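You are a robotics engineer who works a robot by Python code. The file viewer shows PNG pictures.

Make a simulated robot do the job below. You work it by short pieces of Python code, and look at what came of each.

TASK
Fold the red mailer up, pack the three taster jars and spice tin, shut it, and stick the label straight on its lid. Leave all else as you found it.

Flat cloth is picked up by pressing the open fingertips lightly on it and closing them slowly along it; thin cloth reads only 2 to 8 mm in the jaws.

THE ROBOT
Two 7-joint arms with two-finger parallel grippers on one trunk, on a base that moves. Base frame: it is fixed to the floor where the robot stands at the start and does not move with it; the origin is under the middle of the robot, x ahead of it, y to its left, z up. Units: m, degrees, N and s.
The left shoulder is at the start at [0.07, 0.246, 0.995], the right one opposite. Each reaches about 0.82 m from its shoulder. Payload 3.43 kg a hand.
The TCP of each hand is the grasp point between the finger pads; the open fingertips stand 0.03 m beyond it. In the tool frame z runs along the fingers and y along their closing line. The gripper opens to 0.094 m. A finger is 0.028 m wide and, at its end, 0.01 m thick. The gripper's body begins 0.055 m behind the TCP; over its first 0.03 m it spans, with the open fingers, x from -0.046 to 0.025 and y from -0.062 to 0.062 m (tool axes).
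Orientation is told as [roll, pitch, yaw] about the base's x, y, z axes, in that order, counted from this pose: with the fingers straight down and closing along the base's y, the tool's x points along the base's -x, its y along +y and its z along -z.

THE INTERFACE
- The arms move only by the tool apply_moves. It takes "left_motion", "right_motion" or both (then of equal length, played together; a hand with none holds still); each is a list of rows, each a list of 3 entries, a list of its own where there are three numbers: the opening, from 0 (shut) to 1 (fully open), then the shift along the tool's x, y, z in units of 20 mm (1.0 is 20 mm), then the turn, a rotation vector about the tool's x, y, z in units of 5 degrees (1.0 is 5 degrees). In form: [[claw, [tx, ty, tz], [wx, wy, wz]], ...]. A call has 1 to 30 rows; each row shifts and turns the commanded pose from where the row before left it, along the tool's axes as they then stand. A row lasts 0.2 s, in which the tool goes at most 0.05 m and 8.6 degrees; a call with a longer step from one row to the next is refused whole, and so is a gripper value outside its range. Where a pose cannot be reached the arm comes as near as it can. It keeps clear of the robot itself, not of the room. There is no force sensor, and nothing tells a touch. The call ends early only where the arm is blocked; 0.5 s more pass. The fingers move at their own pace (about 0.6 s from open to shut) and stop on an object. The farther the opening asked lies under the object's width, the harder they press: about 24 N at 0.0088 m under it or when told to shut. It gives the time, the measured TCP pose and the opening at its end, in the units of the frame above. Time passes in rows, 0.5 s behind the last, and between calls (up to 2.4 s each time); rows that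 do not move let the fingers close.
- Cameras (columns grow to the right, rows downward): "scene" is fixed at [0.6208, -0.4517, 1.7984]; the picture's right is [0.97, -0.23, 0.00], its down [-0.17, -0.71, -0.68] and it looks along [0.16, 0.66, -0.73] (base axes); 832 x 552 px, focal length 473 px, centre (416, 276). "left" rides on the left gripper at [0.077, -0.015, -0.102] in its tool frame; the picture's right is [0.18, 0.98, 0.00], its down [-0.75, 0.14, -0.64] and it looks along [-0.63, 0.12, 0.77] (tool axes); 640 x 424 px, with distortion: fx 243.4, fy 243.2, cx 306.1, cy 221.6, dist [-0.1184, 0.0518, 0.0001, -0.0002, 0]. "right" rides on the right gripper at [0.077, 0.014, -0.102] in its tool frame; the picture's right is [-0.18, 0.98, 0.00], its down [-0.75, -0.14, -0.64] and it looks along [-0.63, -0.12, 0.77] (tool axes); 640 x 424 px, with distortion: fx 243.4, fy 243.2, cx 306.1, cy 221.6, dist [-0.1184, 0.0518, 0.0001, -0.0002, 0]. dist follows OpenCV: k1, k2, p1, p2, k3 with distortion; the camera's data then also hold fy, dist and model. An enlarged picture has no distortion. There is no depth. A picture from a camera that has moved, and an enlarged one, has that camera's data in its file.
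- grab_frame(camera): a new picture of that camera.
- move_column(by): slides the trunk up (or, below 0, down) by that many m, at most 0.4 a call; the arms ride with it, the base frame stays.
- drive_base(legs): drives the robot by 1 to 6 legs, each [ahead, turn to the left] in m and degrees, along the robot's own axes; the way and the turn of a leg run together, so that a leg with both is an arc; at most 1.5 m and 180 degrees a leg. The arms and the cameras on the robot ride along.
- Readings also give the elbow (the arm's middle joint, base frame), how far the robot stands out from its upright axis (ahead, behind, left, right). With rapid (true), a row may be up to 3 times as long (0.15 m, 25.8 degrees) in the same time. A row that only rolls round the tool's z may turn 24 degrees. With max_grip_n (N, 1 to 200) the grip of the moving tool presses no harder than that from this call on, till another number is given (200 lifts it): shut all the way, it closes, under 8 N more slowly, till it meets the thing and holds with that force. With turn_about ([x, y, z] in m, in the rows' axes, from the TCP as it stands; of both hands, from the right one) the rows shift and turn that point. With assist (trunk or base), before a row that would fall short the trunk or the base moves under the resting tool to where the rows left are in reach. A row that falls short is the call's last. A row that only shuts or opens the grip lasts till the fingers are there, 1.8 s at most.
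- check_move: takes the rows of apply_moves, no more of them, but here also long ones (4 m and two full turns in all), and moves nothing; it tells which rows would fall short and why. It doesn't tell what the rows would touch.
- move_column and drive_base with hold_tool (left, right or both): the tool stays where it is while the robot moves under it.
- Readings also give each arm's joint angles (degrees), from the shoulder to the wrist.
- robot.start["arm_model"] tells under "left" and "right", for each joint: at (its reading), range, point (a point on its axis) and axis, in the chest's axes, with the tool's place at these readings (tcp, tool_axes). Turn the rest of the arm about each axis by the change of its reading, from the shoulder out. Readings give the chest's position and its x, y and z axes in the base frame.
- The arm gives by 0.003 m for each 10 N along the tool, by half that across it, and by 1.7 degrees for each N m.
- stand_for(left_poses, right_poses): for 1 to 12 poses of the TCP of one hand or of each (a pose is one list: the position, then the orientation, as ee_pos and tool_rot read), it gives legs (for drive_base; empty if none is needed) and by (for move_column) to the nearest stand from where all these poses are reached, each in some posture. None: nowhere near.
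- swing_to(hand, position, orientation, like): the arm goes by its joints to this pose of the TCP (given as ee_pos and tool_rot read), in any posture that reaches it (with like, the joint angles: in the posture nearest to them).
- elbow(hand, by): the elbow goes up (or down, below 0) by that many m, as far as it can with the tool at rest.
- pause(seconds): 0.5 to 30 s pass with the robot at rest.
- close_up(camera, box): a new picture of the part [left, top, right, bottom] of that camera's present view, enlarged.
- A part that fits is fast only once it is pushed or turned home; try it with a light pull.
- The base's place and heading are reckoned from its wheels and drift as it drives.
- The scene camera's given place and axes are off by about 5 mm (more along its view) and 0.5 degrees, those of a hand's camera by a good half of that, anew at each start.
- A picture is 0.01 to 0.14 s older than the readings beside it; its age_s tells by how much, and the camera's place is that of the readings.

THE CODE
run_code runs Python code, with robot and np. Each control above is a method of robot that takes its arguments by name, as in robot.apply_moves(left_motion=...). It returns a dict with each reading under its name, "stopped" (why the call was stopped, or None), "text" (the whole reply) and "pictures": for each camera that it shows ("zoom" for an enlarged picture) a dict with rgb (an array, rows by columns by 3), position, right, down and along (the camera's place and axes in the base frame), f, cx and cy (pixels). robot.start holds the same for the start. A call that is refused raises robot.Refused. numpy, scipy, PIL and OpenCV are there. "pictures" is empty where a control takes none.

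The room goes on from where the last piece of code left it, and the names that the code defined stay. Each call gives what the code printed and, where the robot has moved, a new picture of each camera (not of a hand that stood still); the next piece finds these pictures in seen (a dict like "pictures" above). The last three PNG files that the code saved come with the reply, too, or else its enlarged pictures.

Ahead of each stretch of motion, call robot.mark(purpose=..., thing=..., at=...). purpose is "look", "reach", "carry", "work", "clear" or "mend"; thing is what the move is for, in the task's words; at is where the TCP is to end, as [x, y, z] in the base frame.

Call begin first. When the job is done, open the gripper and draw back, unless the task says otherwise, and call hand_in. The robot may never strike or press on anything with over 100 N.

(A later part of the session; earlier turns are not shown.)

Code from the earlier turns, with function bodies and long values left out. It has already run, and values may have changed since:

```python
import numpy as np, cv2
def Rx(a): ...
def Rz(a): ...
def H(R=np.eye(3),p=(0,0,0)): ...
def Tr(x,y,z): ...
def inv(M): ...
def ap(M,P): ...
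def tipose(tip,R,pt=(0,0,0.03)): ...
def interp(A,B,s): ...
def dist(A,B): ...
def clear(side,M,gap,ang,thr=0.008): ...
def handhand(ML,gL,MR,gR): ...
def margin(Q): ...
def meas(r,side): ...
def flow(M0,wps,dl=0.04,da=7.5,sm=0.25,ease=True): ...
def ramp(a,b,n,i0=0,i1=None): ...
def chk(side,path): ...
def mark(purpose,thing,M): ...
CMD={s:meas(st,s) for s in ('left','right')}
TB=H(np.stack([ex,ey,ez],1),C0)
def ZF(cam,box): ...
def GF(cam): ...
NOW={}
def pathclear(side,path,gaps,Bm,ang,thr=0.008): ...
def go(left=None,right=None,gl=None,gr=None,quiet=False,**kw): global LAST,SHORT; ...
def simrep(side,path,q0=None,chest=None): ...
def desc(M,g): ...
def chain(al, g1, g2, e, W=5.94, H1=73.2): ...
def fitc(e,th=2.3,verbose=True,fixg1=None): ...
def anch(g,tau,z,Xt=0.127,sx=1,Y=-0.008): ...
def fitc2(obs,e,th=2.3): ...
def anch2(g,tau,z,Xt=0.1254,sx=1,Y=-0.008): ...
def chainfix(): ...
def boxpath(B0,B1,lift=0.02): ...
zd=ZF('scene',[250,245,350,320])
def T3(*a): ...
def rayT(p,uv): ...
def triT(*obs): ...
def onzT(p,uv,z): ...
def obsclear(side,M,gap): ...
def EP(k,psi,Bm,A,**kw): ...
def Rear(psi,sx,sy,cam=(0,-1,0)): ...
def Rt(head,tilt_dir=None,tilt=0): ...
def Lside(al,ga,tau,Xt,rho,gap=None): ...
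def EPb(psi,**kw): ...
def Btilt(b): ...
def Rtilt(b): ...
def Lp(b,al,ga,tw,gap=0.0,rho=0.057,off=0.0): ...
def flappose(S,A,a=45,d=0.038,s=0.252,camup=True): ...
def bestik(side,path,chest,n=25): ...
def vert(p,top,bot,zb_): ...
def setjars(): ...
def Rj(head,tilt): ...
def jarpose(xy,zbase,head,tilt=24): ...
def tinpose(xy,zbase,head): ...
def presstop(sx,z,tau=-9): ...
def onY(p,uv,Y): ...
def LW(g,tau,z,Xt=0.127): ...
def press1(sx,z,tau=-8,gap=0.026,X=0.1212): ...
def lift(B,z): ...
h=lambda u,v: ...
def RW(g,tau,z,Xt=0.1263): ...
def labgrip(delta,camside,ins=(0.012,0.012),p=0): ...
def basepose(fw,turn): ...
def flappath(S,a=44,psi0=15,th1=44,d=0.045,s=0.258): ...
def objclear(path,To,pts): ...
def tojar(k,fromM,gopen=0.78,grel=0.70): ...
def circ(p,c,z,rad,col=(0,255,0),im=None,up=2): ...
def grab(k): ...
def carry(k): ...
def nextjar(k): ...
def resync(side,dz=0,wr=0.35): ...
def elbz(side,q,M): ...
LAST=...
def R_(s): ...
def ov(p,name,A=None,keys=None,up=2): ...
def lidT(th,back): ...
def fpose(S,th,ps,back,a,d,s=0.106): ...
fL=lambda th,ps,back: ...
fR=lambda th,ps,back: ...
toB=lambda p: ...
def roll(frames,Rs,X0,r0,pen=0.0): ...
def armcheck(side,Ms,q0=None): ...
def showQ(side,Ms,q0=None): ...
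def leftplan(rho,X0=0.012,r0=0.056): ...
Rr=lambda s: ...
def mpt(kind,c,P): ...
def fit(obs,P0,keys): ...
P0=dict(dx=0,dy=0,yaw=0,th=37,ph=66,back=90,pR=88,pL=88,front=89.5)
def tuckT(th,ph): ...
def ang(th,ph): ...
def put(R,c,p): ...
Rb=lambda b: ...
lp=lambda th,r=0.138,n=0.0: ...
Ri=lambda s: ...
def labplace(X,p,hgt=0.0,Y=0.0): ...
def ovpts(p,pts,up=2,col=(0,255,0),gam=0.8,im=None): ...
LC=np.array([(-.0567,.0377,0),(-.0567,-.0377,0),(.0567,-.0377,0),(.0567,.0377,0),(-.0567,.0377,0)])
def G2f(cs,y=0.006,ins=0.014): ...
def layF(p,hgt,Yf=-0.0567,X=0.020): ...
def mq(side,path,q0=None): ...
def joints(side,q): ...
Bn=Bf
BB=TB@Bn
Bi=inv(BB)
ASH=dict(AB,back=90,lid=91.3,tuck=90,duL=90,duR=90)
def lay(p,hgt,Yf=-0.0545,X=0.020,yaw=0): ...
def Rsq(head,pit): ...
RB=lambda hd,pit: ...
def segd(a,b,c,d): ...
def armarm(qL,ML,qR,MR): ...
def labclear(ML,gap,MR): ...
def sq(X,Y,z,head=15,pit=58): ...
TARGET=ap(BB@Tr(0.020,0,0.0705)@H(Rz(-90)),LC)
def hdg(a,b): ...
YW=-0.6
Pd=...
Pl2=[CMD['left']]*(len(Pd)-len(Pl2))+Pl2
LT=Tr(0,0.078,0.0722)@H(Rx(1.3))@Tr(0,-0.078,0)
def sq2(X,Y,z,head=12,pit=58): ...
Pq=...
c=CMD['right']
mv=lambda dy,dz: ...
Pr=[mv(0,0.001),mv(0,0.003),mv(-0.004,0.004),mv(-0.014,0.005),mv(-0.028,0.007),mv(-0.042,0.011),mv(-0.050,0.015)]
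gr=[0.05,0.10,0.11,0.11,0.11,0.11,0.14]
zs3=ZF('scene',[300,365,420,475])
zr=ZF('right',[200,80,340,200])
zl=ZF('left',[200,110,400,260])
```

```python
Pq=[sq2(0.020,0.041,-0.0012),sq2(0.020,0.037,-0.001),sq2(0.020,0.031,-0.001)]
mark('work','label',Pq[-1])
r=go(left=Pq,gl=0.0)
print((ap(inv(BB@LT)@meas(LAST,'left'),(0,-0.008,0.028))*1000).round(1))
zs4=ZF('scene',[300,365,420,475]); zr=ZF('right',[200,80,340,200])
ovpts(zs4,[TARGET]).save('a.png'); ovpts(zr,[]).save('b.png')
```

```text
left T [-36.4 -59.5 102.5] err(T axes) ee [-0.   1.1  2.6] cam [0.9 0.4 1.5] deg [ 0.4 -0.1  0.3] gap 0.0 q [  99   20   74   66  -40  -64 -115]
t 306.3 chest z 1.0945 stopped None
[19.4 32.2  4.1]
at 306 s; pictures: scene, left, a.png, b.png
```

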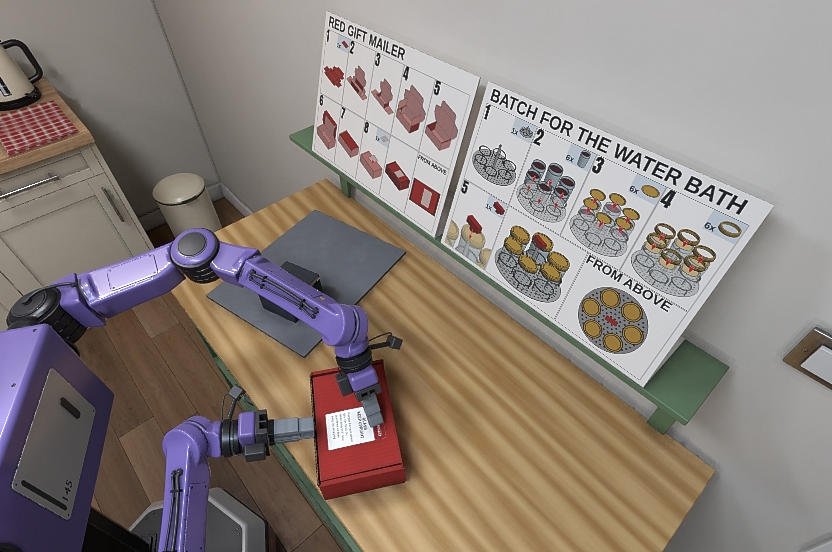

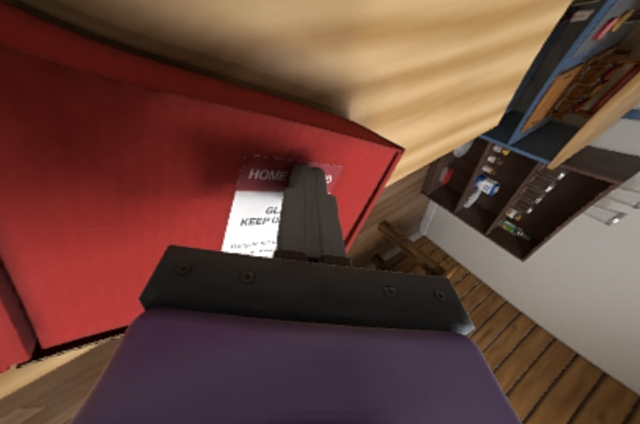

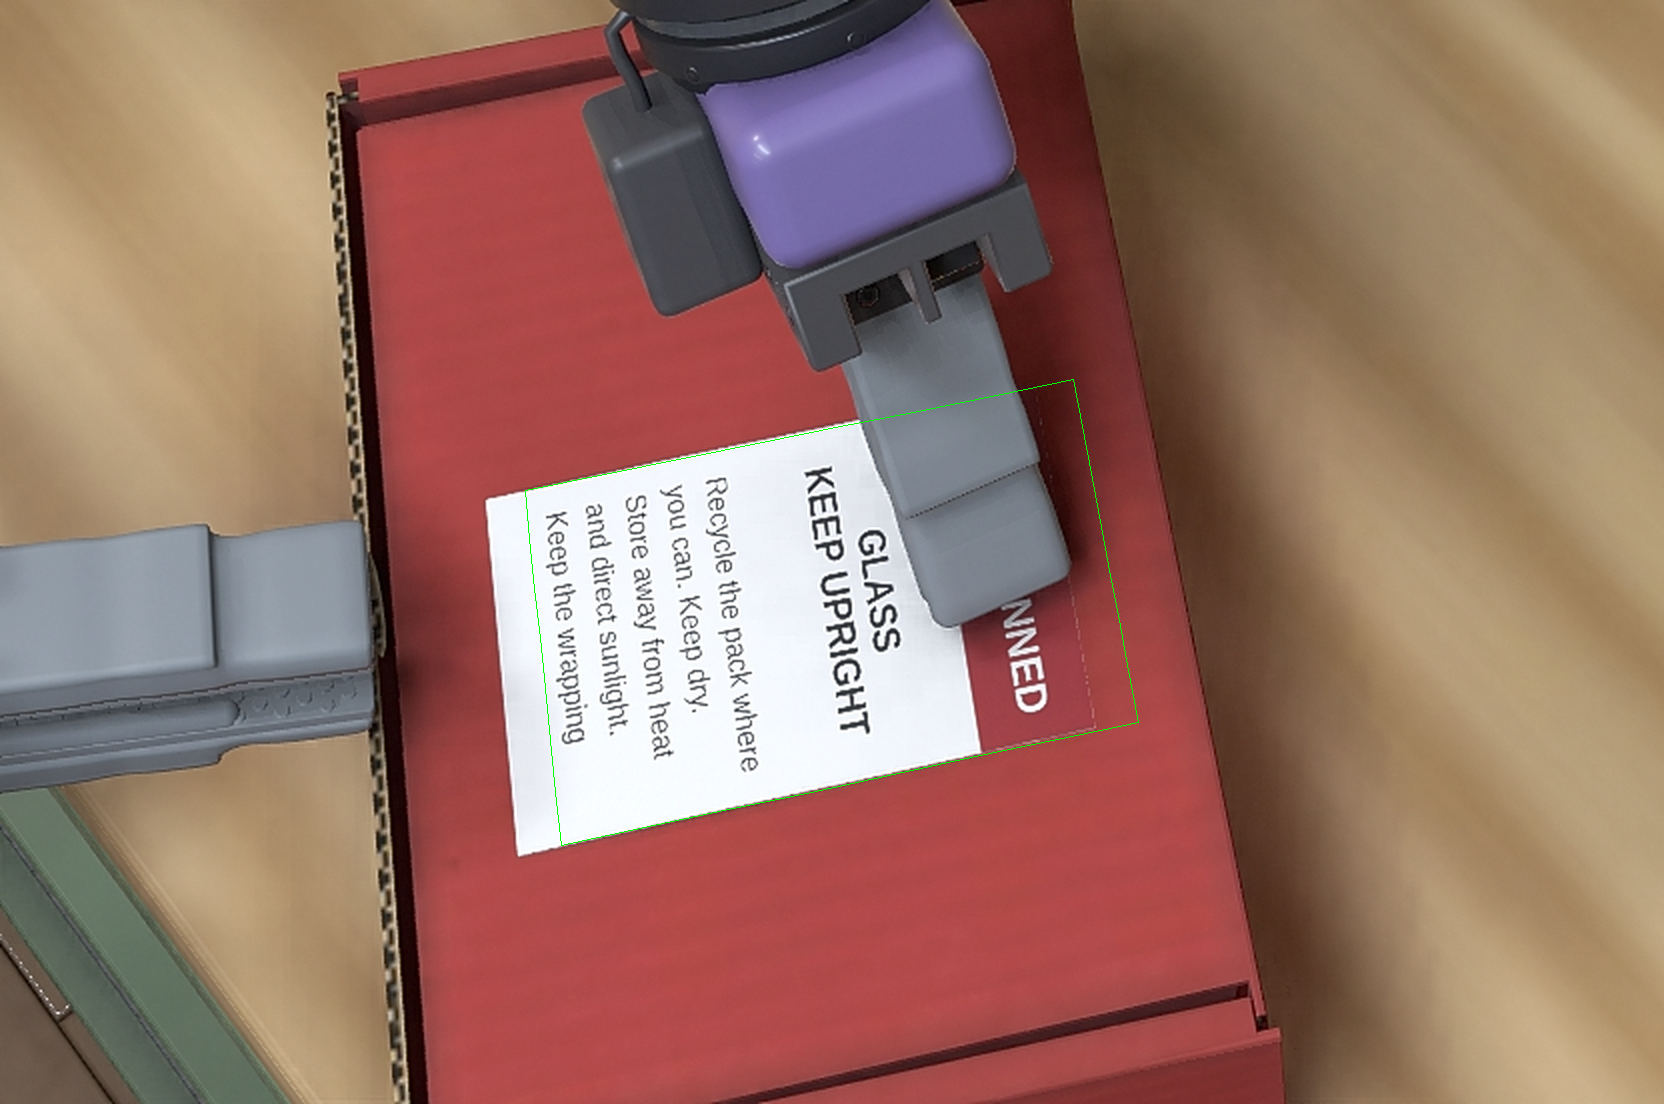

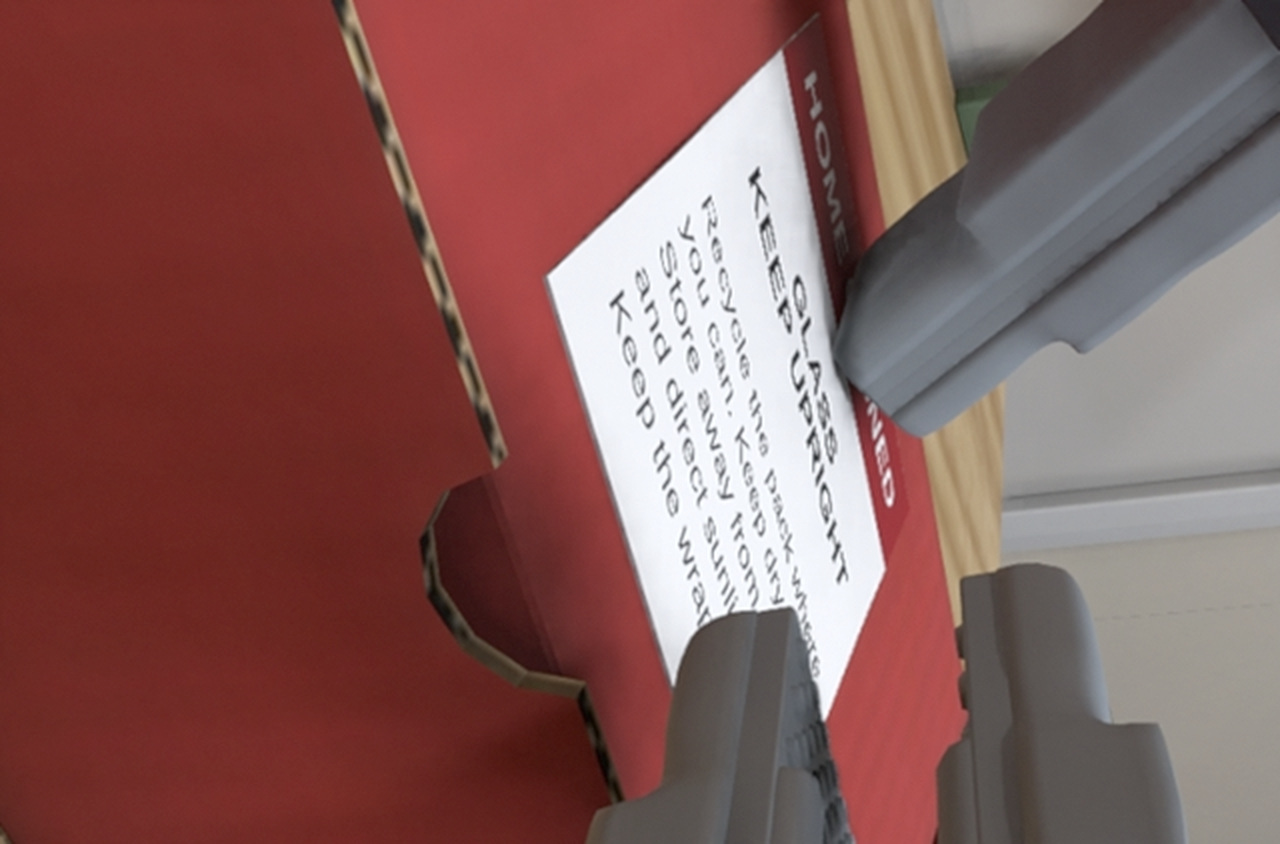

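```python
obs=[(zs4,h(339,74),'box',(-123.8,-80.1,72.5)),(zs4,h(357,128),'lid',(-111.8,155,-1.1)),(zs4,h(1280,1029),'box',(123.8,80.1,73))]
obs0=[(zs3,h(370,68),'box',(-123.8,-80.1,72.5)),(zs3,h(390,123),'lid',(-111.8,155,-1.1)),(zs3,h(1319,1018),'box',(123.8,80.1,73))]
Pa_,_=fit(obs0,dict(P0,th=91.3,ph=90,back=91),['dx','dy','yaw']); Pb_,_=fit(obs,dict(P0,th=91.3,ph=90,back=91),['dx','dy','yaw'])
Bn=Bn@Tr((Pb_['dx']-Pa_['dx'])/1000,(Pb_['dy']-Pa_['dy'])/1000,0)@H(Rz(Pb_['yaw']-Pa_['yaw'])); BB=TB@Bn; Bi=inv(BB)
p0=ap(inv(BB@LT)@CMD['left'],(0,-0.008,0.028))[:2]; print(p0)
def dabs(p0,pts,zp=-0.0018):
    out=[]; a=np.array(p0)
    for b in pts:
        b=np.array(b); m=(a+b)/2
        out+=[sq2(*a,0.007),sq2(*m,0.0095),sq2(*b,0.007),sq2(*b,0.001),sq2(*b,zp),sq2(*b,zp)]; a=b
    return out
pts=[(0.020,-0.001),(0.020,-0.039),(0.045,-0.039),(0.045,-0.001),(0.045,0.037),(-0.005,0.037),(-0.005,-0.001),(-0.005,-0.039)]
Pq=dabs(p0,pts); simrep('left',Pq); print(min(handhand(m,0,CMD['right'],0.013) for m in Pq))
mark('work','label',Pq[11])
r=go(left=Pq[:12],gl=0.0)
print((ap(inv(BB@LT)@meas(LAST,'left'),(0,-0.008,0.028))*1000).round(1))
TARGET=ap(BB@Tr(0.020,0,0.0705)@H(Rz(-90)),LC)
zs5=ZF('scene',[300,365,420,475]); zr=ZF('right',[200,80,340,200])
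ovpts(zs5,[TARGET]).save('a.png'); ovpts(zr,[]).save('b.png')
```

```text
{'dx': -0.0, 'dy': -0.6, 'yaw': 0.1}
[[-0.7, -0.2], [0.1, -0.6], [0.6, 0.6]]
{'dx': 0.1, 'dy': -7.8, 'yaw': -0.0}
[[-0.9, -0.3], [0.3, -0.4], [0.5, 0.5]]
[0.0198 0.0383]
left sim err 0.0001 margin [ 64  39  72  52 116  98  55] end [ 104   33   70   92  -48  -56 -107] max step 7.0
(np.float64(0.0131), 'body', 'tip+')
left T [ -74.8 -126.9  100.9] err(T axes) ee [-0.4  0.8  3.2] cam [ 1.5 -0.3  2.4] deg [ 0.  -0.1  0.1] gap 0.0 q [ 104   30   70   91  -49  -55 -105]
t 308.9 chest z 1.0963 stopped None
[ 19.4 -38.4   3.9]
at 309 s; pictures: scene, left, a.png, b.png
```

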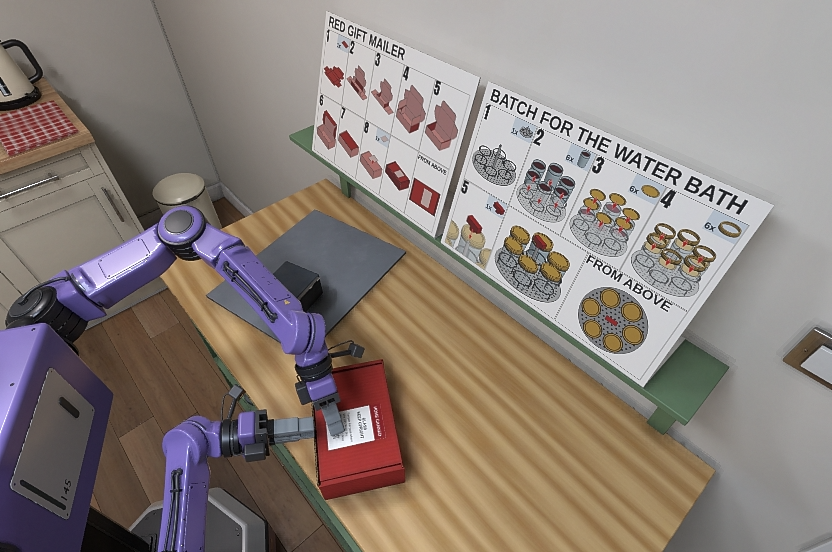

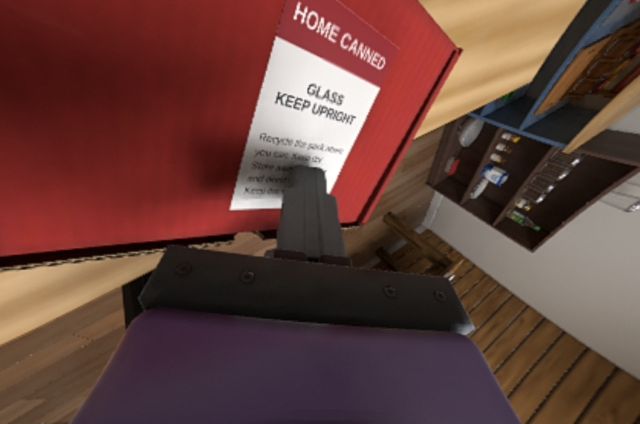

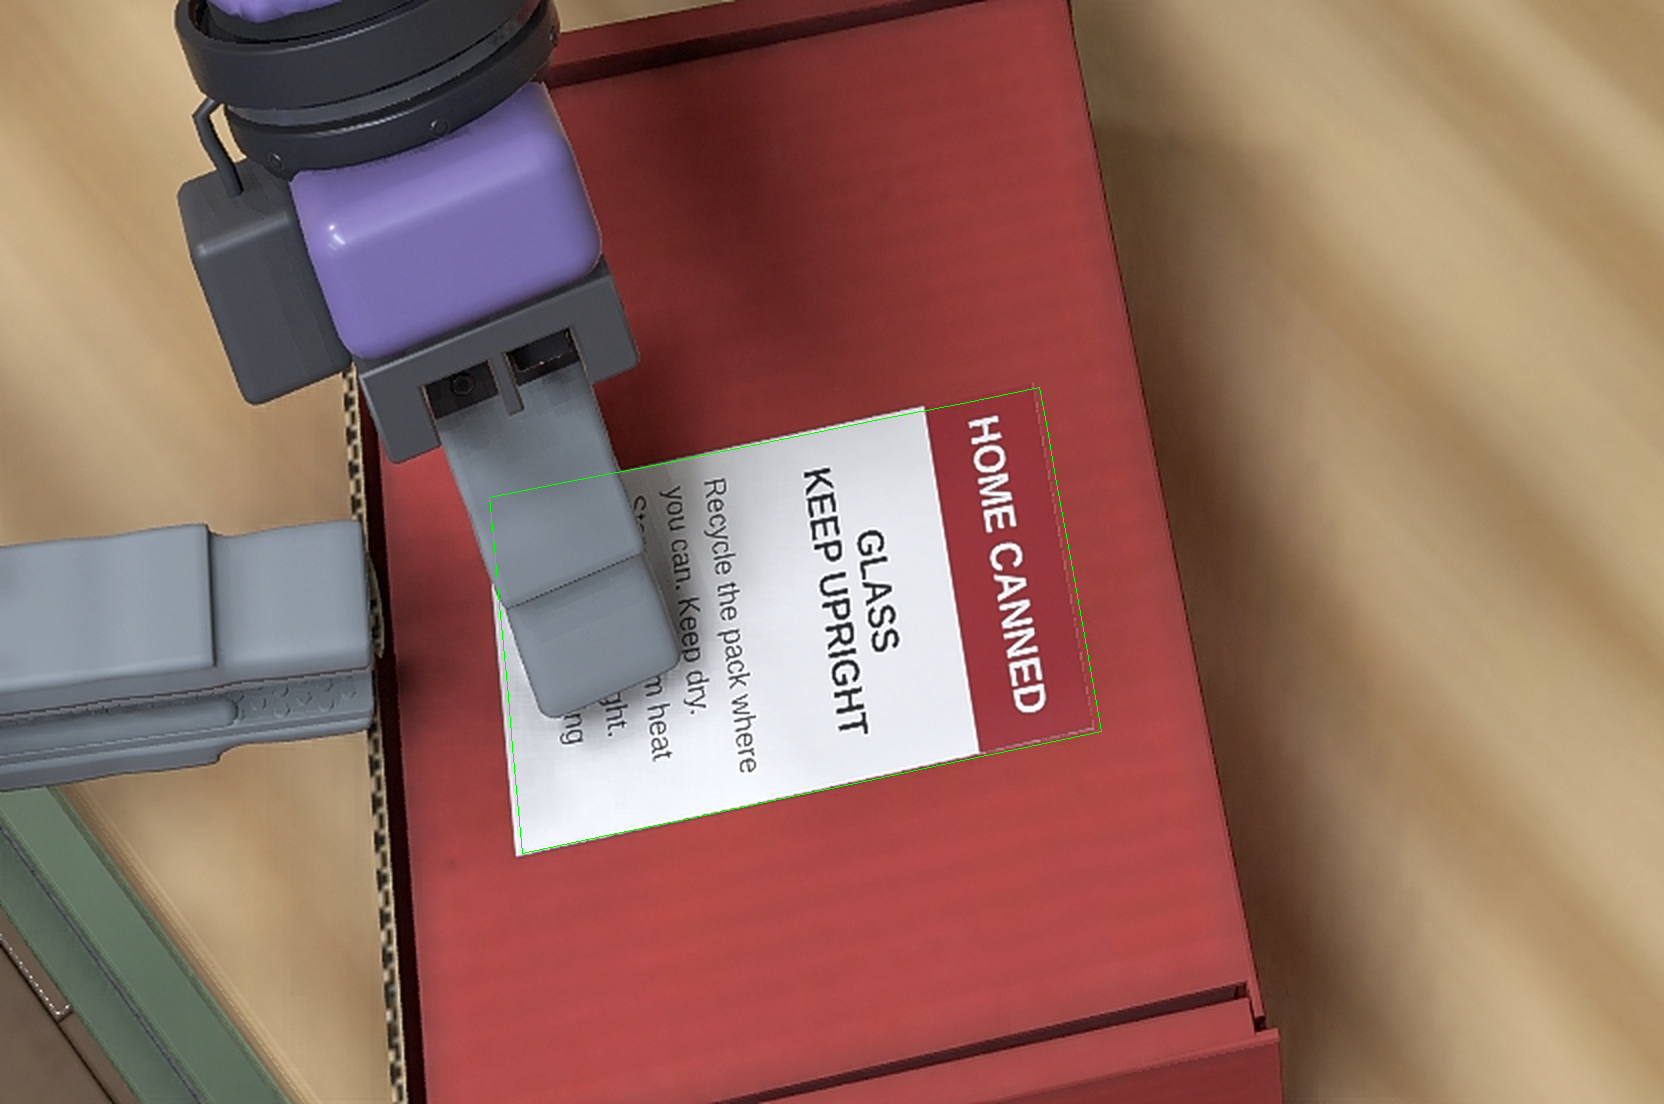

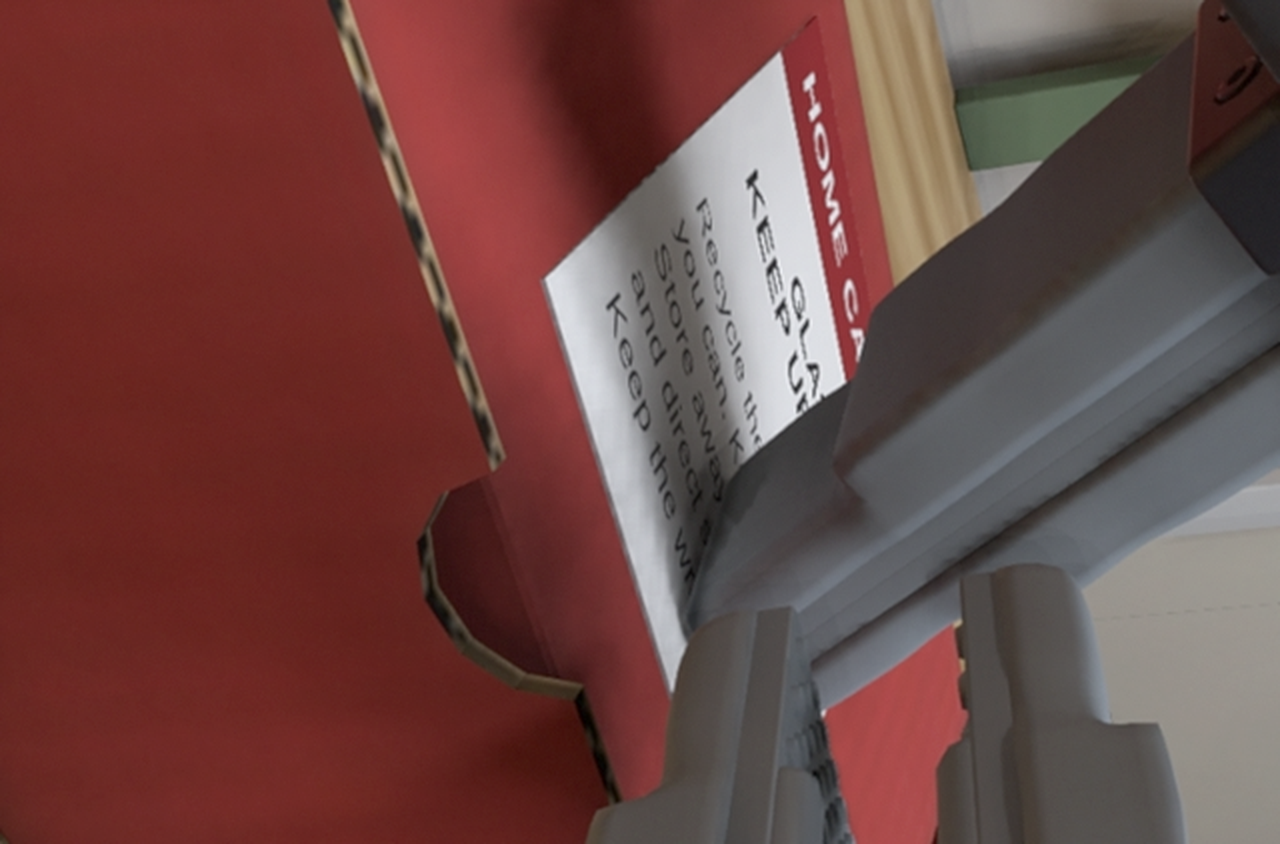

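```python
resync('right'); c=CMD['right']; cb=Bi@c
endR=BB@tipose((0.150,-0.135,0.165),Rz(14)@cb[:3,:3])
Pr=flow(c,[BB@Tr(0.03,-0.015,0.025)@cb,endR],dl=0.025); gr=ramp(0.14,1.0,len(Pr),2,len(Pr)-1)
simrep('right',Pr); pathclear('right',Pr,gr,Bn,ASH,0.02)
A_=Pq[12:30]; n=len(A_); Pr=Pr+[Pr[-1]]*(n-len(Pr)); gr=list(gr)+[1.0]*(n-len(gr))
hh=min(handhand(a,0,b,g*0.094)[0] for a,b,g in zip(A_,Pr,gr)); print(hh); assert hh>0.01
mark('work','label',A_[-1])
r=go(left=A_,right=Pr,gl=0.0,gr=gr)
if not r['stopped']:
    mark('work','label',Pq[-1]); r=go(left=Pq[30:],gl=0.0)
print((ap(inv(BB@LT)@meas(LAST,'left'),(0,-0.008,0.028))*1000).round(1))
zs5=ZF('scene',[300,365,420,475]); pl=GF('left')
ovpts(zs5,[TARGET]).save('a.png'); ovpts(pl,[]).save('b.png')
```

```text
right sim err 0.0503 margin [ 90  42  19   0  91  57 113] end [ 24  52 128 144 -45  79 -43] max step 8.0
  row 0 [('tip-', 'front', 19.5)] table 0.0685 body
0.0156
!!! ENDED EARLY None [('right hand out of reach, approached as far as the arm can', 'row 6 (row 6: joint 4 at its end (1 is at the shoulder); short by 0.023 m and 3.0 degrees)')]
left T [ -54.  -139.9  100.2] err(T axes) ee [-39.1 -66.4   0.8] cam [-37.8 -65.7  -0. ] deg [-0.  -0.2 -0.1] gap 0.0 q [ 104   26   70   88  -49  -54 -103]
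right T [ -46.9 -263.9  151. ] err(T axes) ee [-34.6  40.9 -18.3] cam [-35.1  42.4 -19.4] deg [ 0.1 -0.  -6.8] gap 0.0779 q [ 30  41 118 144 -58  99 -54]
t 310.5 chest z 1.0957 stopped None
left T [-135.3 -180.7   96.8] err(T axes) ee [-38.7 -66.   -2.3] cam [-37.8 -66.5  -0.8] deg [-0.1  0.1 -0.1] gap 0.0 q [110  41  65 111 -57 -50 -96]
t 314.2 chest z 1.0939 stopped None
[  -5.2 -115.5    0.1]
at 314 s; pictures: scene, right, left, a.png, b.png
```

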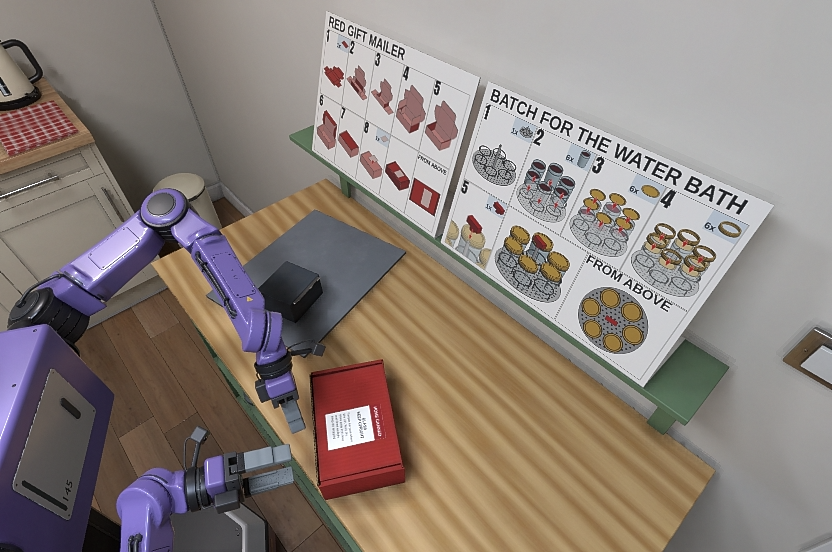

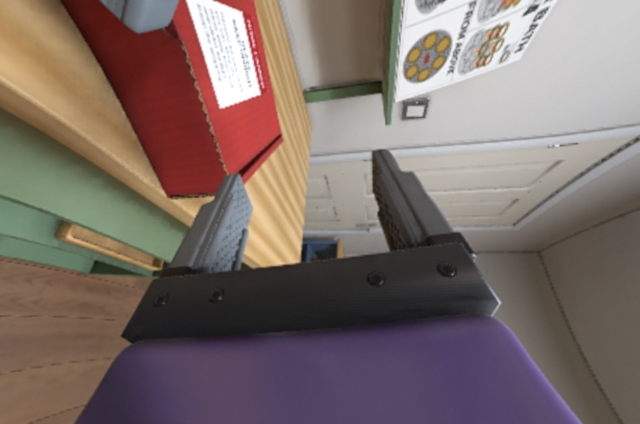

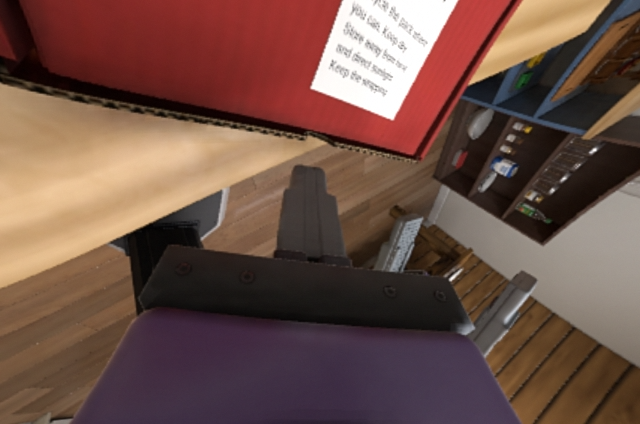

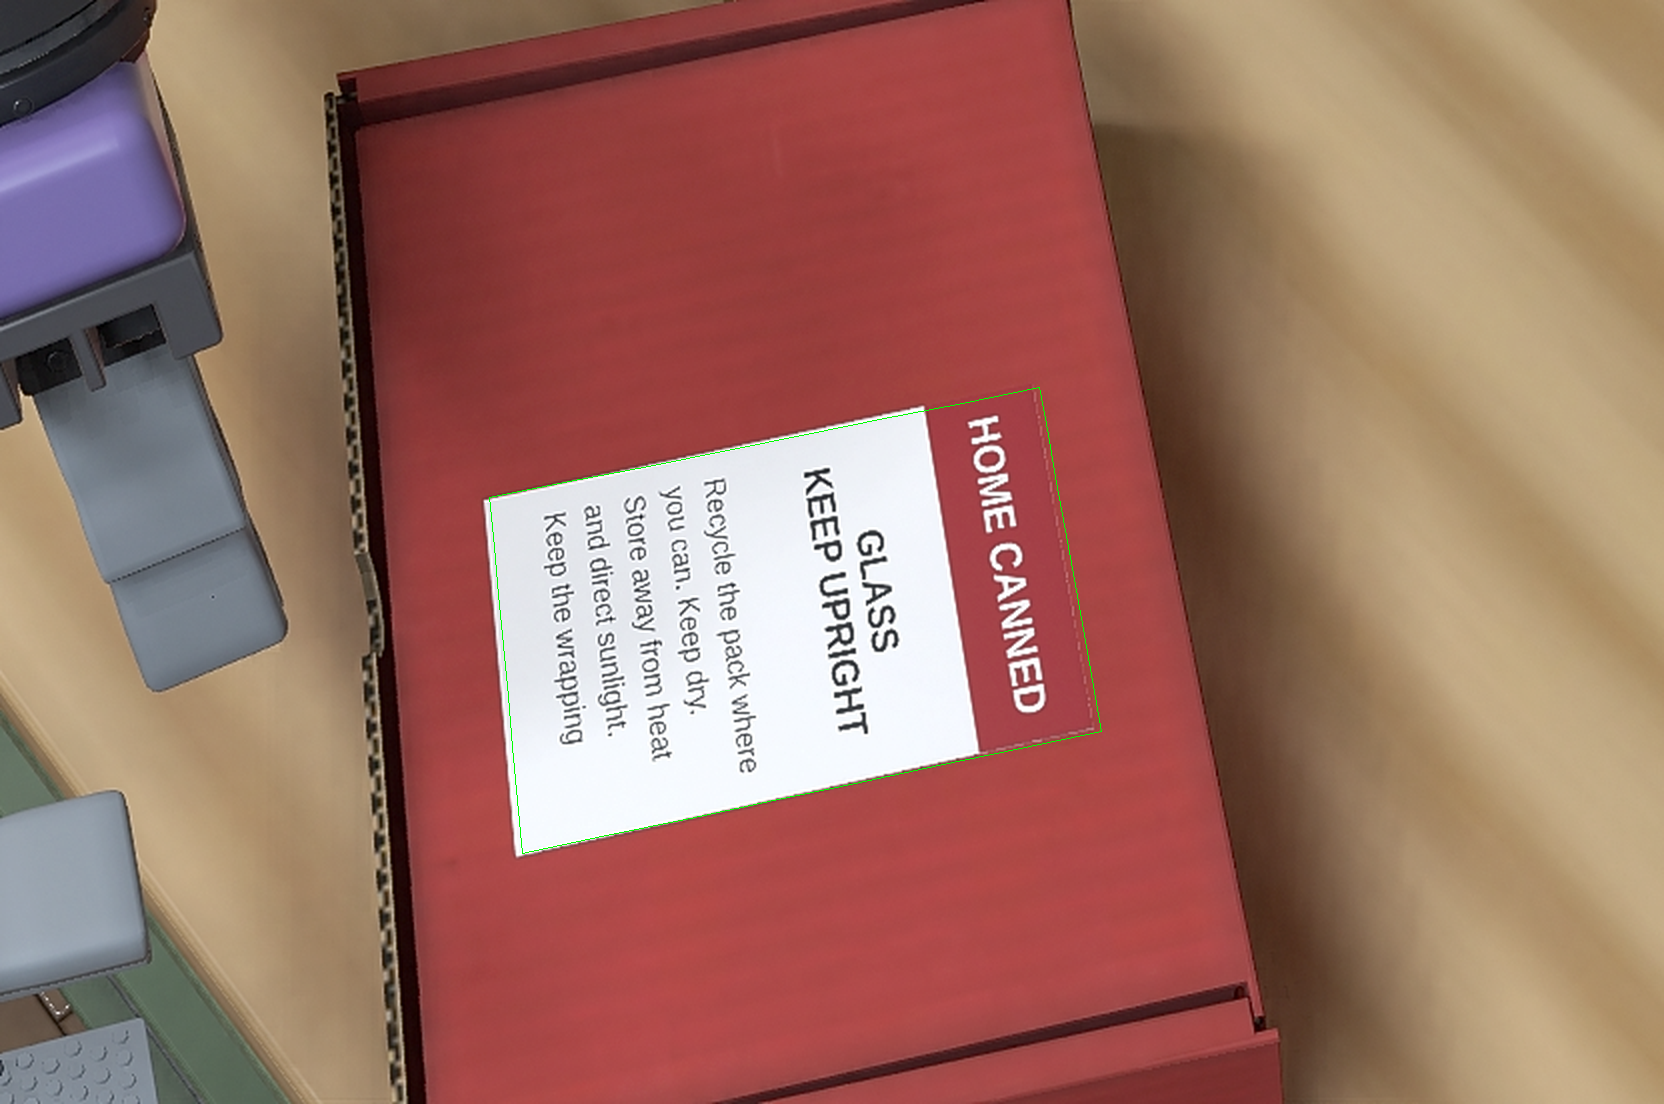

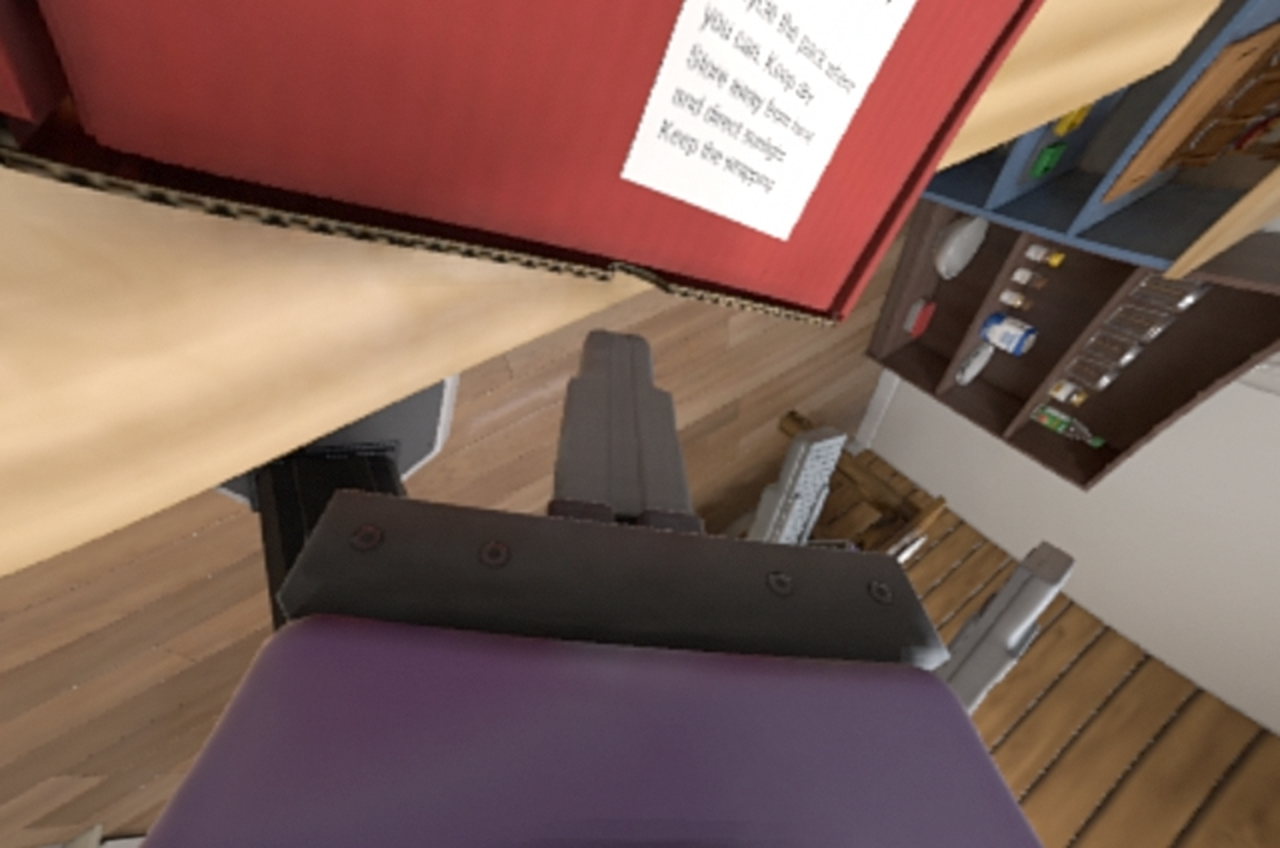

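```python
for s_ in ('left','right'):
    CMD[s_]=interp(NOW[s_],meas(LAST,s_),0.4)
Rt_=sq2(0,0,0)[:3,:3]; print(dist(CMD['left'],sq2(-0.005,-0.1155,-0.002)))
p0=ap(inv(BB@LT)@CMD['left'],(0,-0.008,0.028)); print(p0)
P=flow(CMD['left'],[sq2(-0.005,-0.112,0.016),sq2(-0.005,-0.06,0.022),sq2(-0.005,-0.001,0.008)],dl=0.03,sm=0.15)
zp=-0.0018
P+=[sq2(-0.005,-0.001,0.001),sq2(-0.005,-0.001,zp),sq2(-0.005,-0.001,zp)]+dabs((-0.005,-0.001),[(-0.005,0.037),(0.045,0.037),(0.045,-0.001)])
print(len(P)); simrep('left',P); pathclear('left',P[:7],0.0,Bn,ASH,0.012); print(min(handhand(m,0,CMD['right'],0.094) for m in P))
Q_,e_=mq('left',P); assert e_[1]<0.001 and len(P)<=30
mark('mend','label',P[-1])
r=go(left=P,gl=0.0)
print((ap(inv(BB@LT)@meas(LAST,'left'),(0,-0.008,0.028))*1000).round(1))
zs5=ZF('scene',[300,365,420,475]); pl=GF('left')
ovpts(zs5,[TARGET]).save('a.png'); ovpts(pl,[]).save('b.png')
```

```text
(np.float64(0.00024933173303132806), np.float64(0.1418560667985169))
[-0.0048 -0.1155  0.0007]
27
left sim err 0.0001 margin [ 59  39  73  33 109  98  55] end [ 102   21   71   77  -44  -58 -109] max step 7.0
  row 4 [('tip-', 'lid', 10.7)] table 0.08220000000000001 tip-
  row 5 [('tip-', 'lid', 7.8)] table 0.0795 tip-
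  row 6 [('tip+', 'lid', 6.1), ('tip-', 'lid', 0.8)] table 0.0725 tip-
(np.float64(0.0577), 'upper', 'tip+')
left T [ -34.1 -106.2  102.2] err(T axes) ee [-0.4  1.3  3.2] cam [1.4 0.1 3.1] deg [ 0.  -0.4  0.1] gap 0.0 q [ 102   22   72   77  -44  -59 -109]
t 319.7 chest z 1.0929 stopped None
[44.2  0.1  3.9]
at 320 s; pictures: scene, left, a.png, b.png
```

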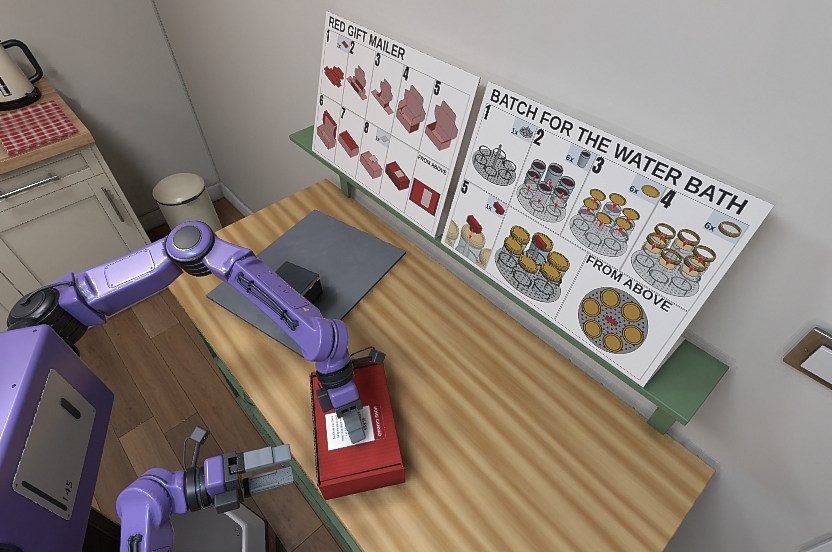

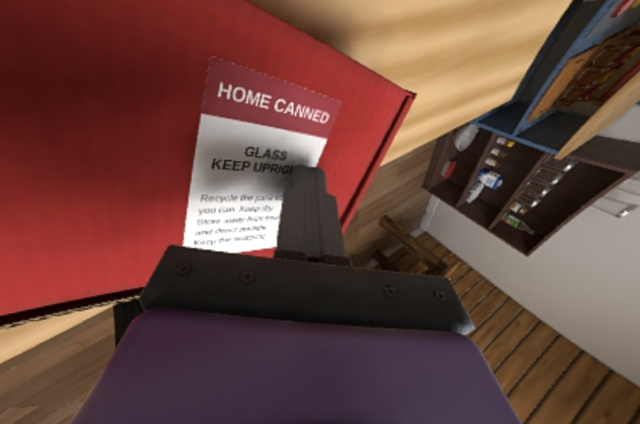

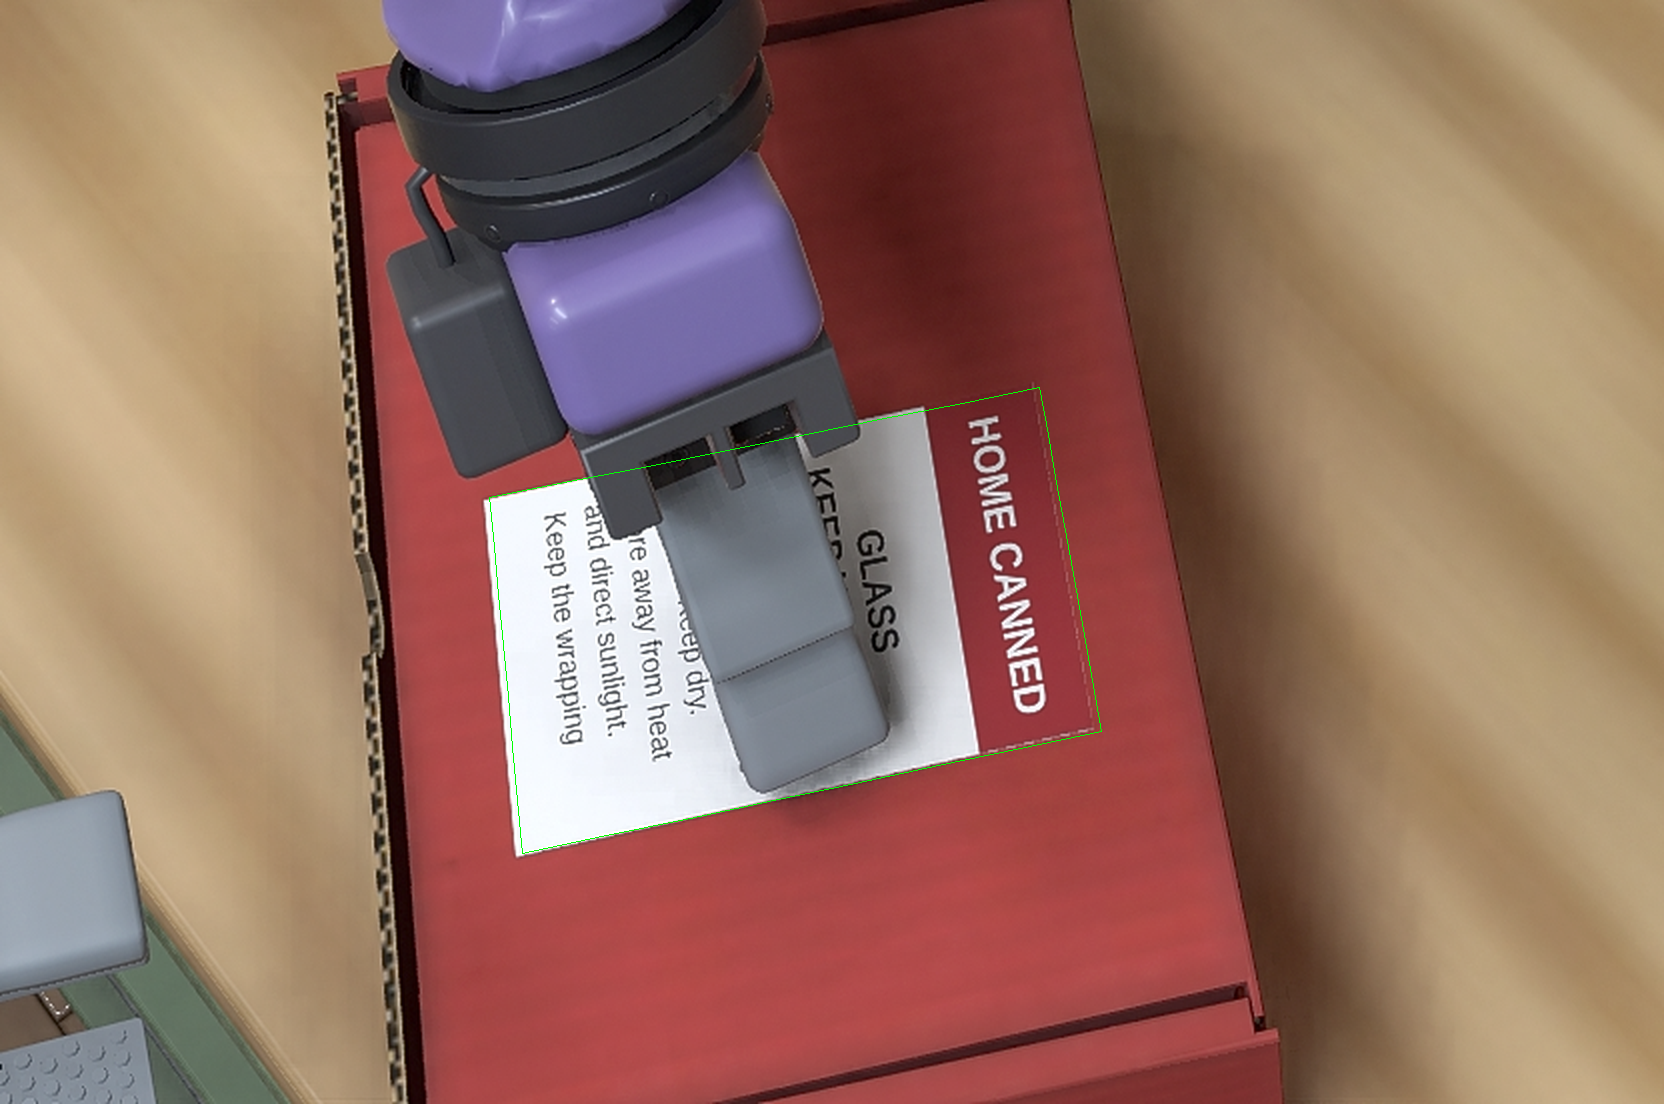

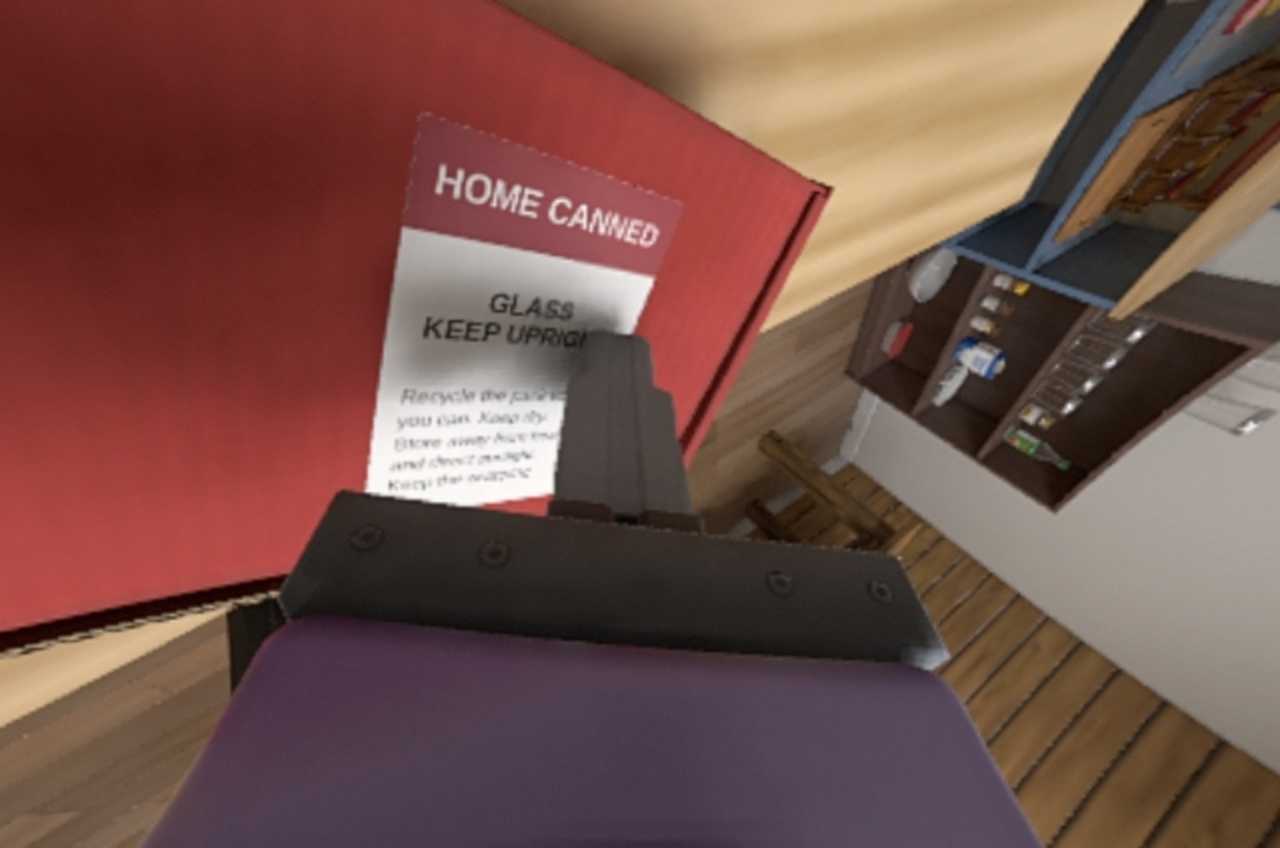

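```python
cL=CMD['left']; cR=CMD['right']; cb=Bi@cR; tipR=ap(cb,(0,0,0.03)); print(tipR, min(d for a,b,d in clear('right',cb,0.078,ASH,0.2)))
endL=BB@tipose((-0.130,-0.050,0.215),Rsq(35,58))
PL_=flow(cL,[sq2(0.042,-0.001,0.03),endL],dl=0.035)
endR=BB@tipose((0.215,-0.075,0.205),cb[:3,:3])
PR_=flow(cR,[BB@tipose((0.155,-0.105,0.182),cb[:3,:3]),endR],dl=0.022)
n=max(len(PL_),len(PR_)); PL_+=[PL_[-1]]*(n-len(PL_)); PR_+=[PR_[-1]]*(n-len(PR_))
QL,eL=mq('left',PL_); QR,eR=mq('right',PR_); print(n,eL[1],eR[1],margin(QL).round(),margin(QR).round(),QR[:,3].round())
gl=ramp(0.0,1.0,n,3,n-1); gr=ramp(0.83,1.0,n,2,n-2)
pathclear('left',PL_[2:],gl[2:],Bn,ASH,0.02); pathclear('right',PR_,gr,Bn,ASH,0.04)
print(chk('right',PR_))
```

```text
[ 0.1025 -0.1159  0.1464] 48.9
8 1.5000467597657062e-05 0.02692074197916857 [ 42.  45.  74.  40. 121.  93.  64.] [ 92.  65.   1.   0. 108.  65. 118.] [144. 144. 144. 144. 144. 144. 144. 144.]
right hand would fall short: row 1, 2, 3, 4, 5, 6, 7 (row 1: joint 4 at its end (1 is at the shoulder); short by 0.008 m and 0.0 degrees; the last pose is in reach with the trunk moved by 0.1 m; with assist the robot looks for a place from which the rows are in reach)
at 320 s; pictures: scene
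```

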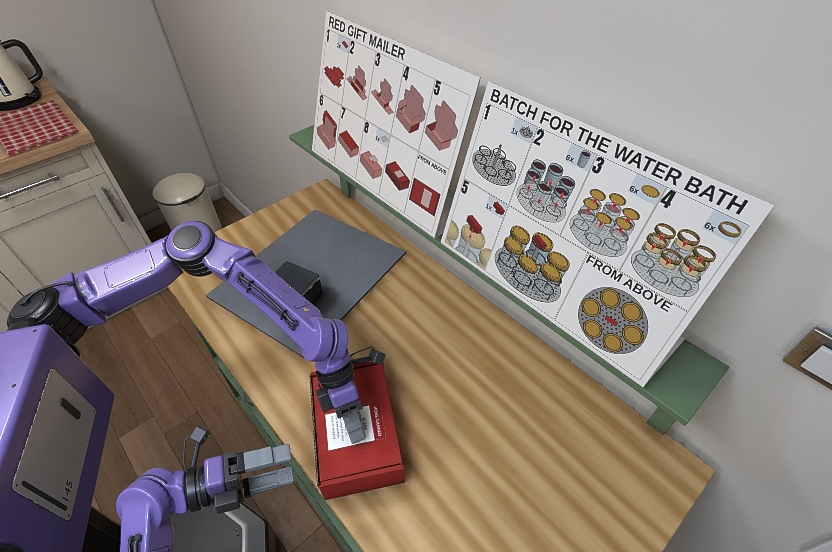

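```python
wr=ap(cb,(0,0,-0.235))
endR=BB@Tr(0,0.012,0)@Tr(*wr)@H(Rz(-18)@Rx(16))@Tr(*(-wr))@cb
PR_=flow(cR,[endR],dl=0.02); PL_=flow(cL,[sq2(0.042,-0.001,0.03),endL],dl=0.035)
n=max(len(PL_),len(PR_)); PL_+=[PL_[-1]]*(n-len(PL_)); PR_+=[PR_[-1]]*(n-len(PR_))
QL,eL=mq('left',PL_); QR,eR=mq('right',PR_); print(n,eL[1],eR[1],QR[-1].round(),ap(Bi@endR,(0,0,0.03)))
gl=ramp(0.0,1.0,n,3,n-1); gr=ramp(0.83,1.0,n,2,n-2)
print(min(d for a,b,d in clear('right',Bi@endR,0.094,ASH,0.3)),min(d for a,b,d in clear('left',Bi@endL,0.094,ASH,0.3)))
assert eL[1]<0.001 and eR[1]<0.002
mark('clear','red mailer',endL)
r=go(left=PL_,right=PR_,gl=gl,gr=gr)
zs6=ZF('scene',[290,350,430,505]); zd=ZF('scene',[180,190,420,370])
ovpts(zs6,[]).save('a.png'); ovpts(zd,[]).save('b.png'); ovpts(GF('left'),[]).save('c.png')
```

```text
8 1.5000467597657062e-05 0.00307166983958863 [ 29.  42. 124. 144. -80. 110. -61.] [ 0.1848 -0.1054  0.2196]
103.5 118.5
Traceback (most recent call last):
  File "code224", line 8, in <module>
    assert eL[1]<0.001 and eR[1]<0.002
           ^^^^^^^^^^^^^^^^^^^^^^^^^^^
AssertionError
at 320 s; pictures: none, as the robot has not moved
```

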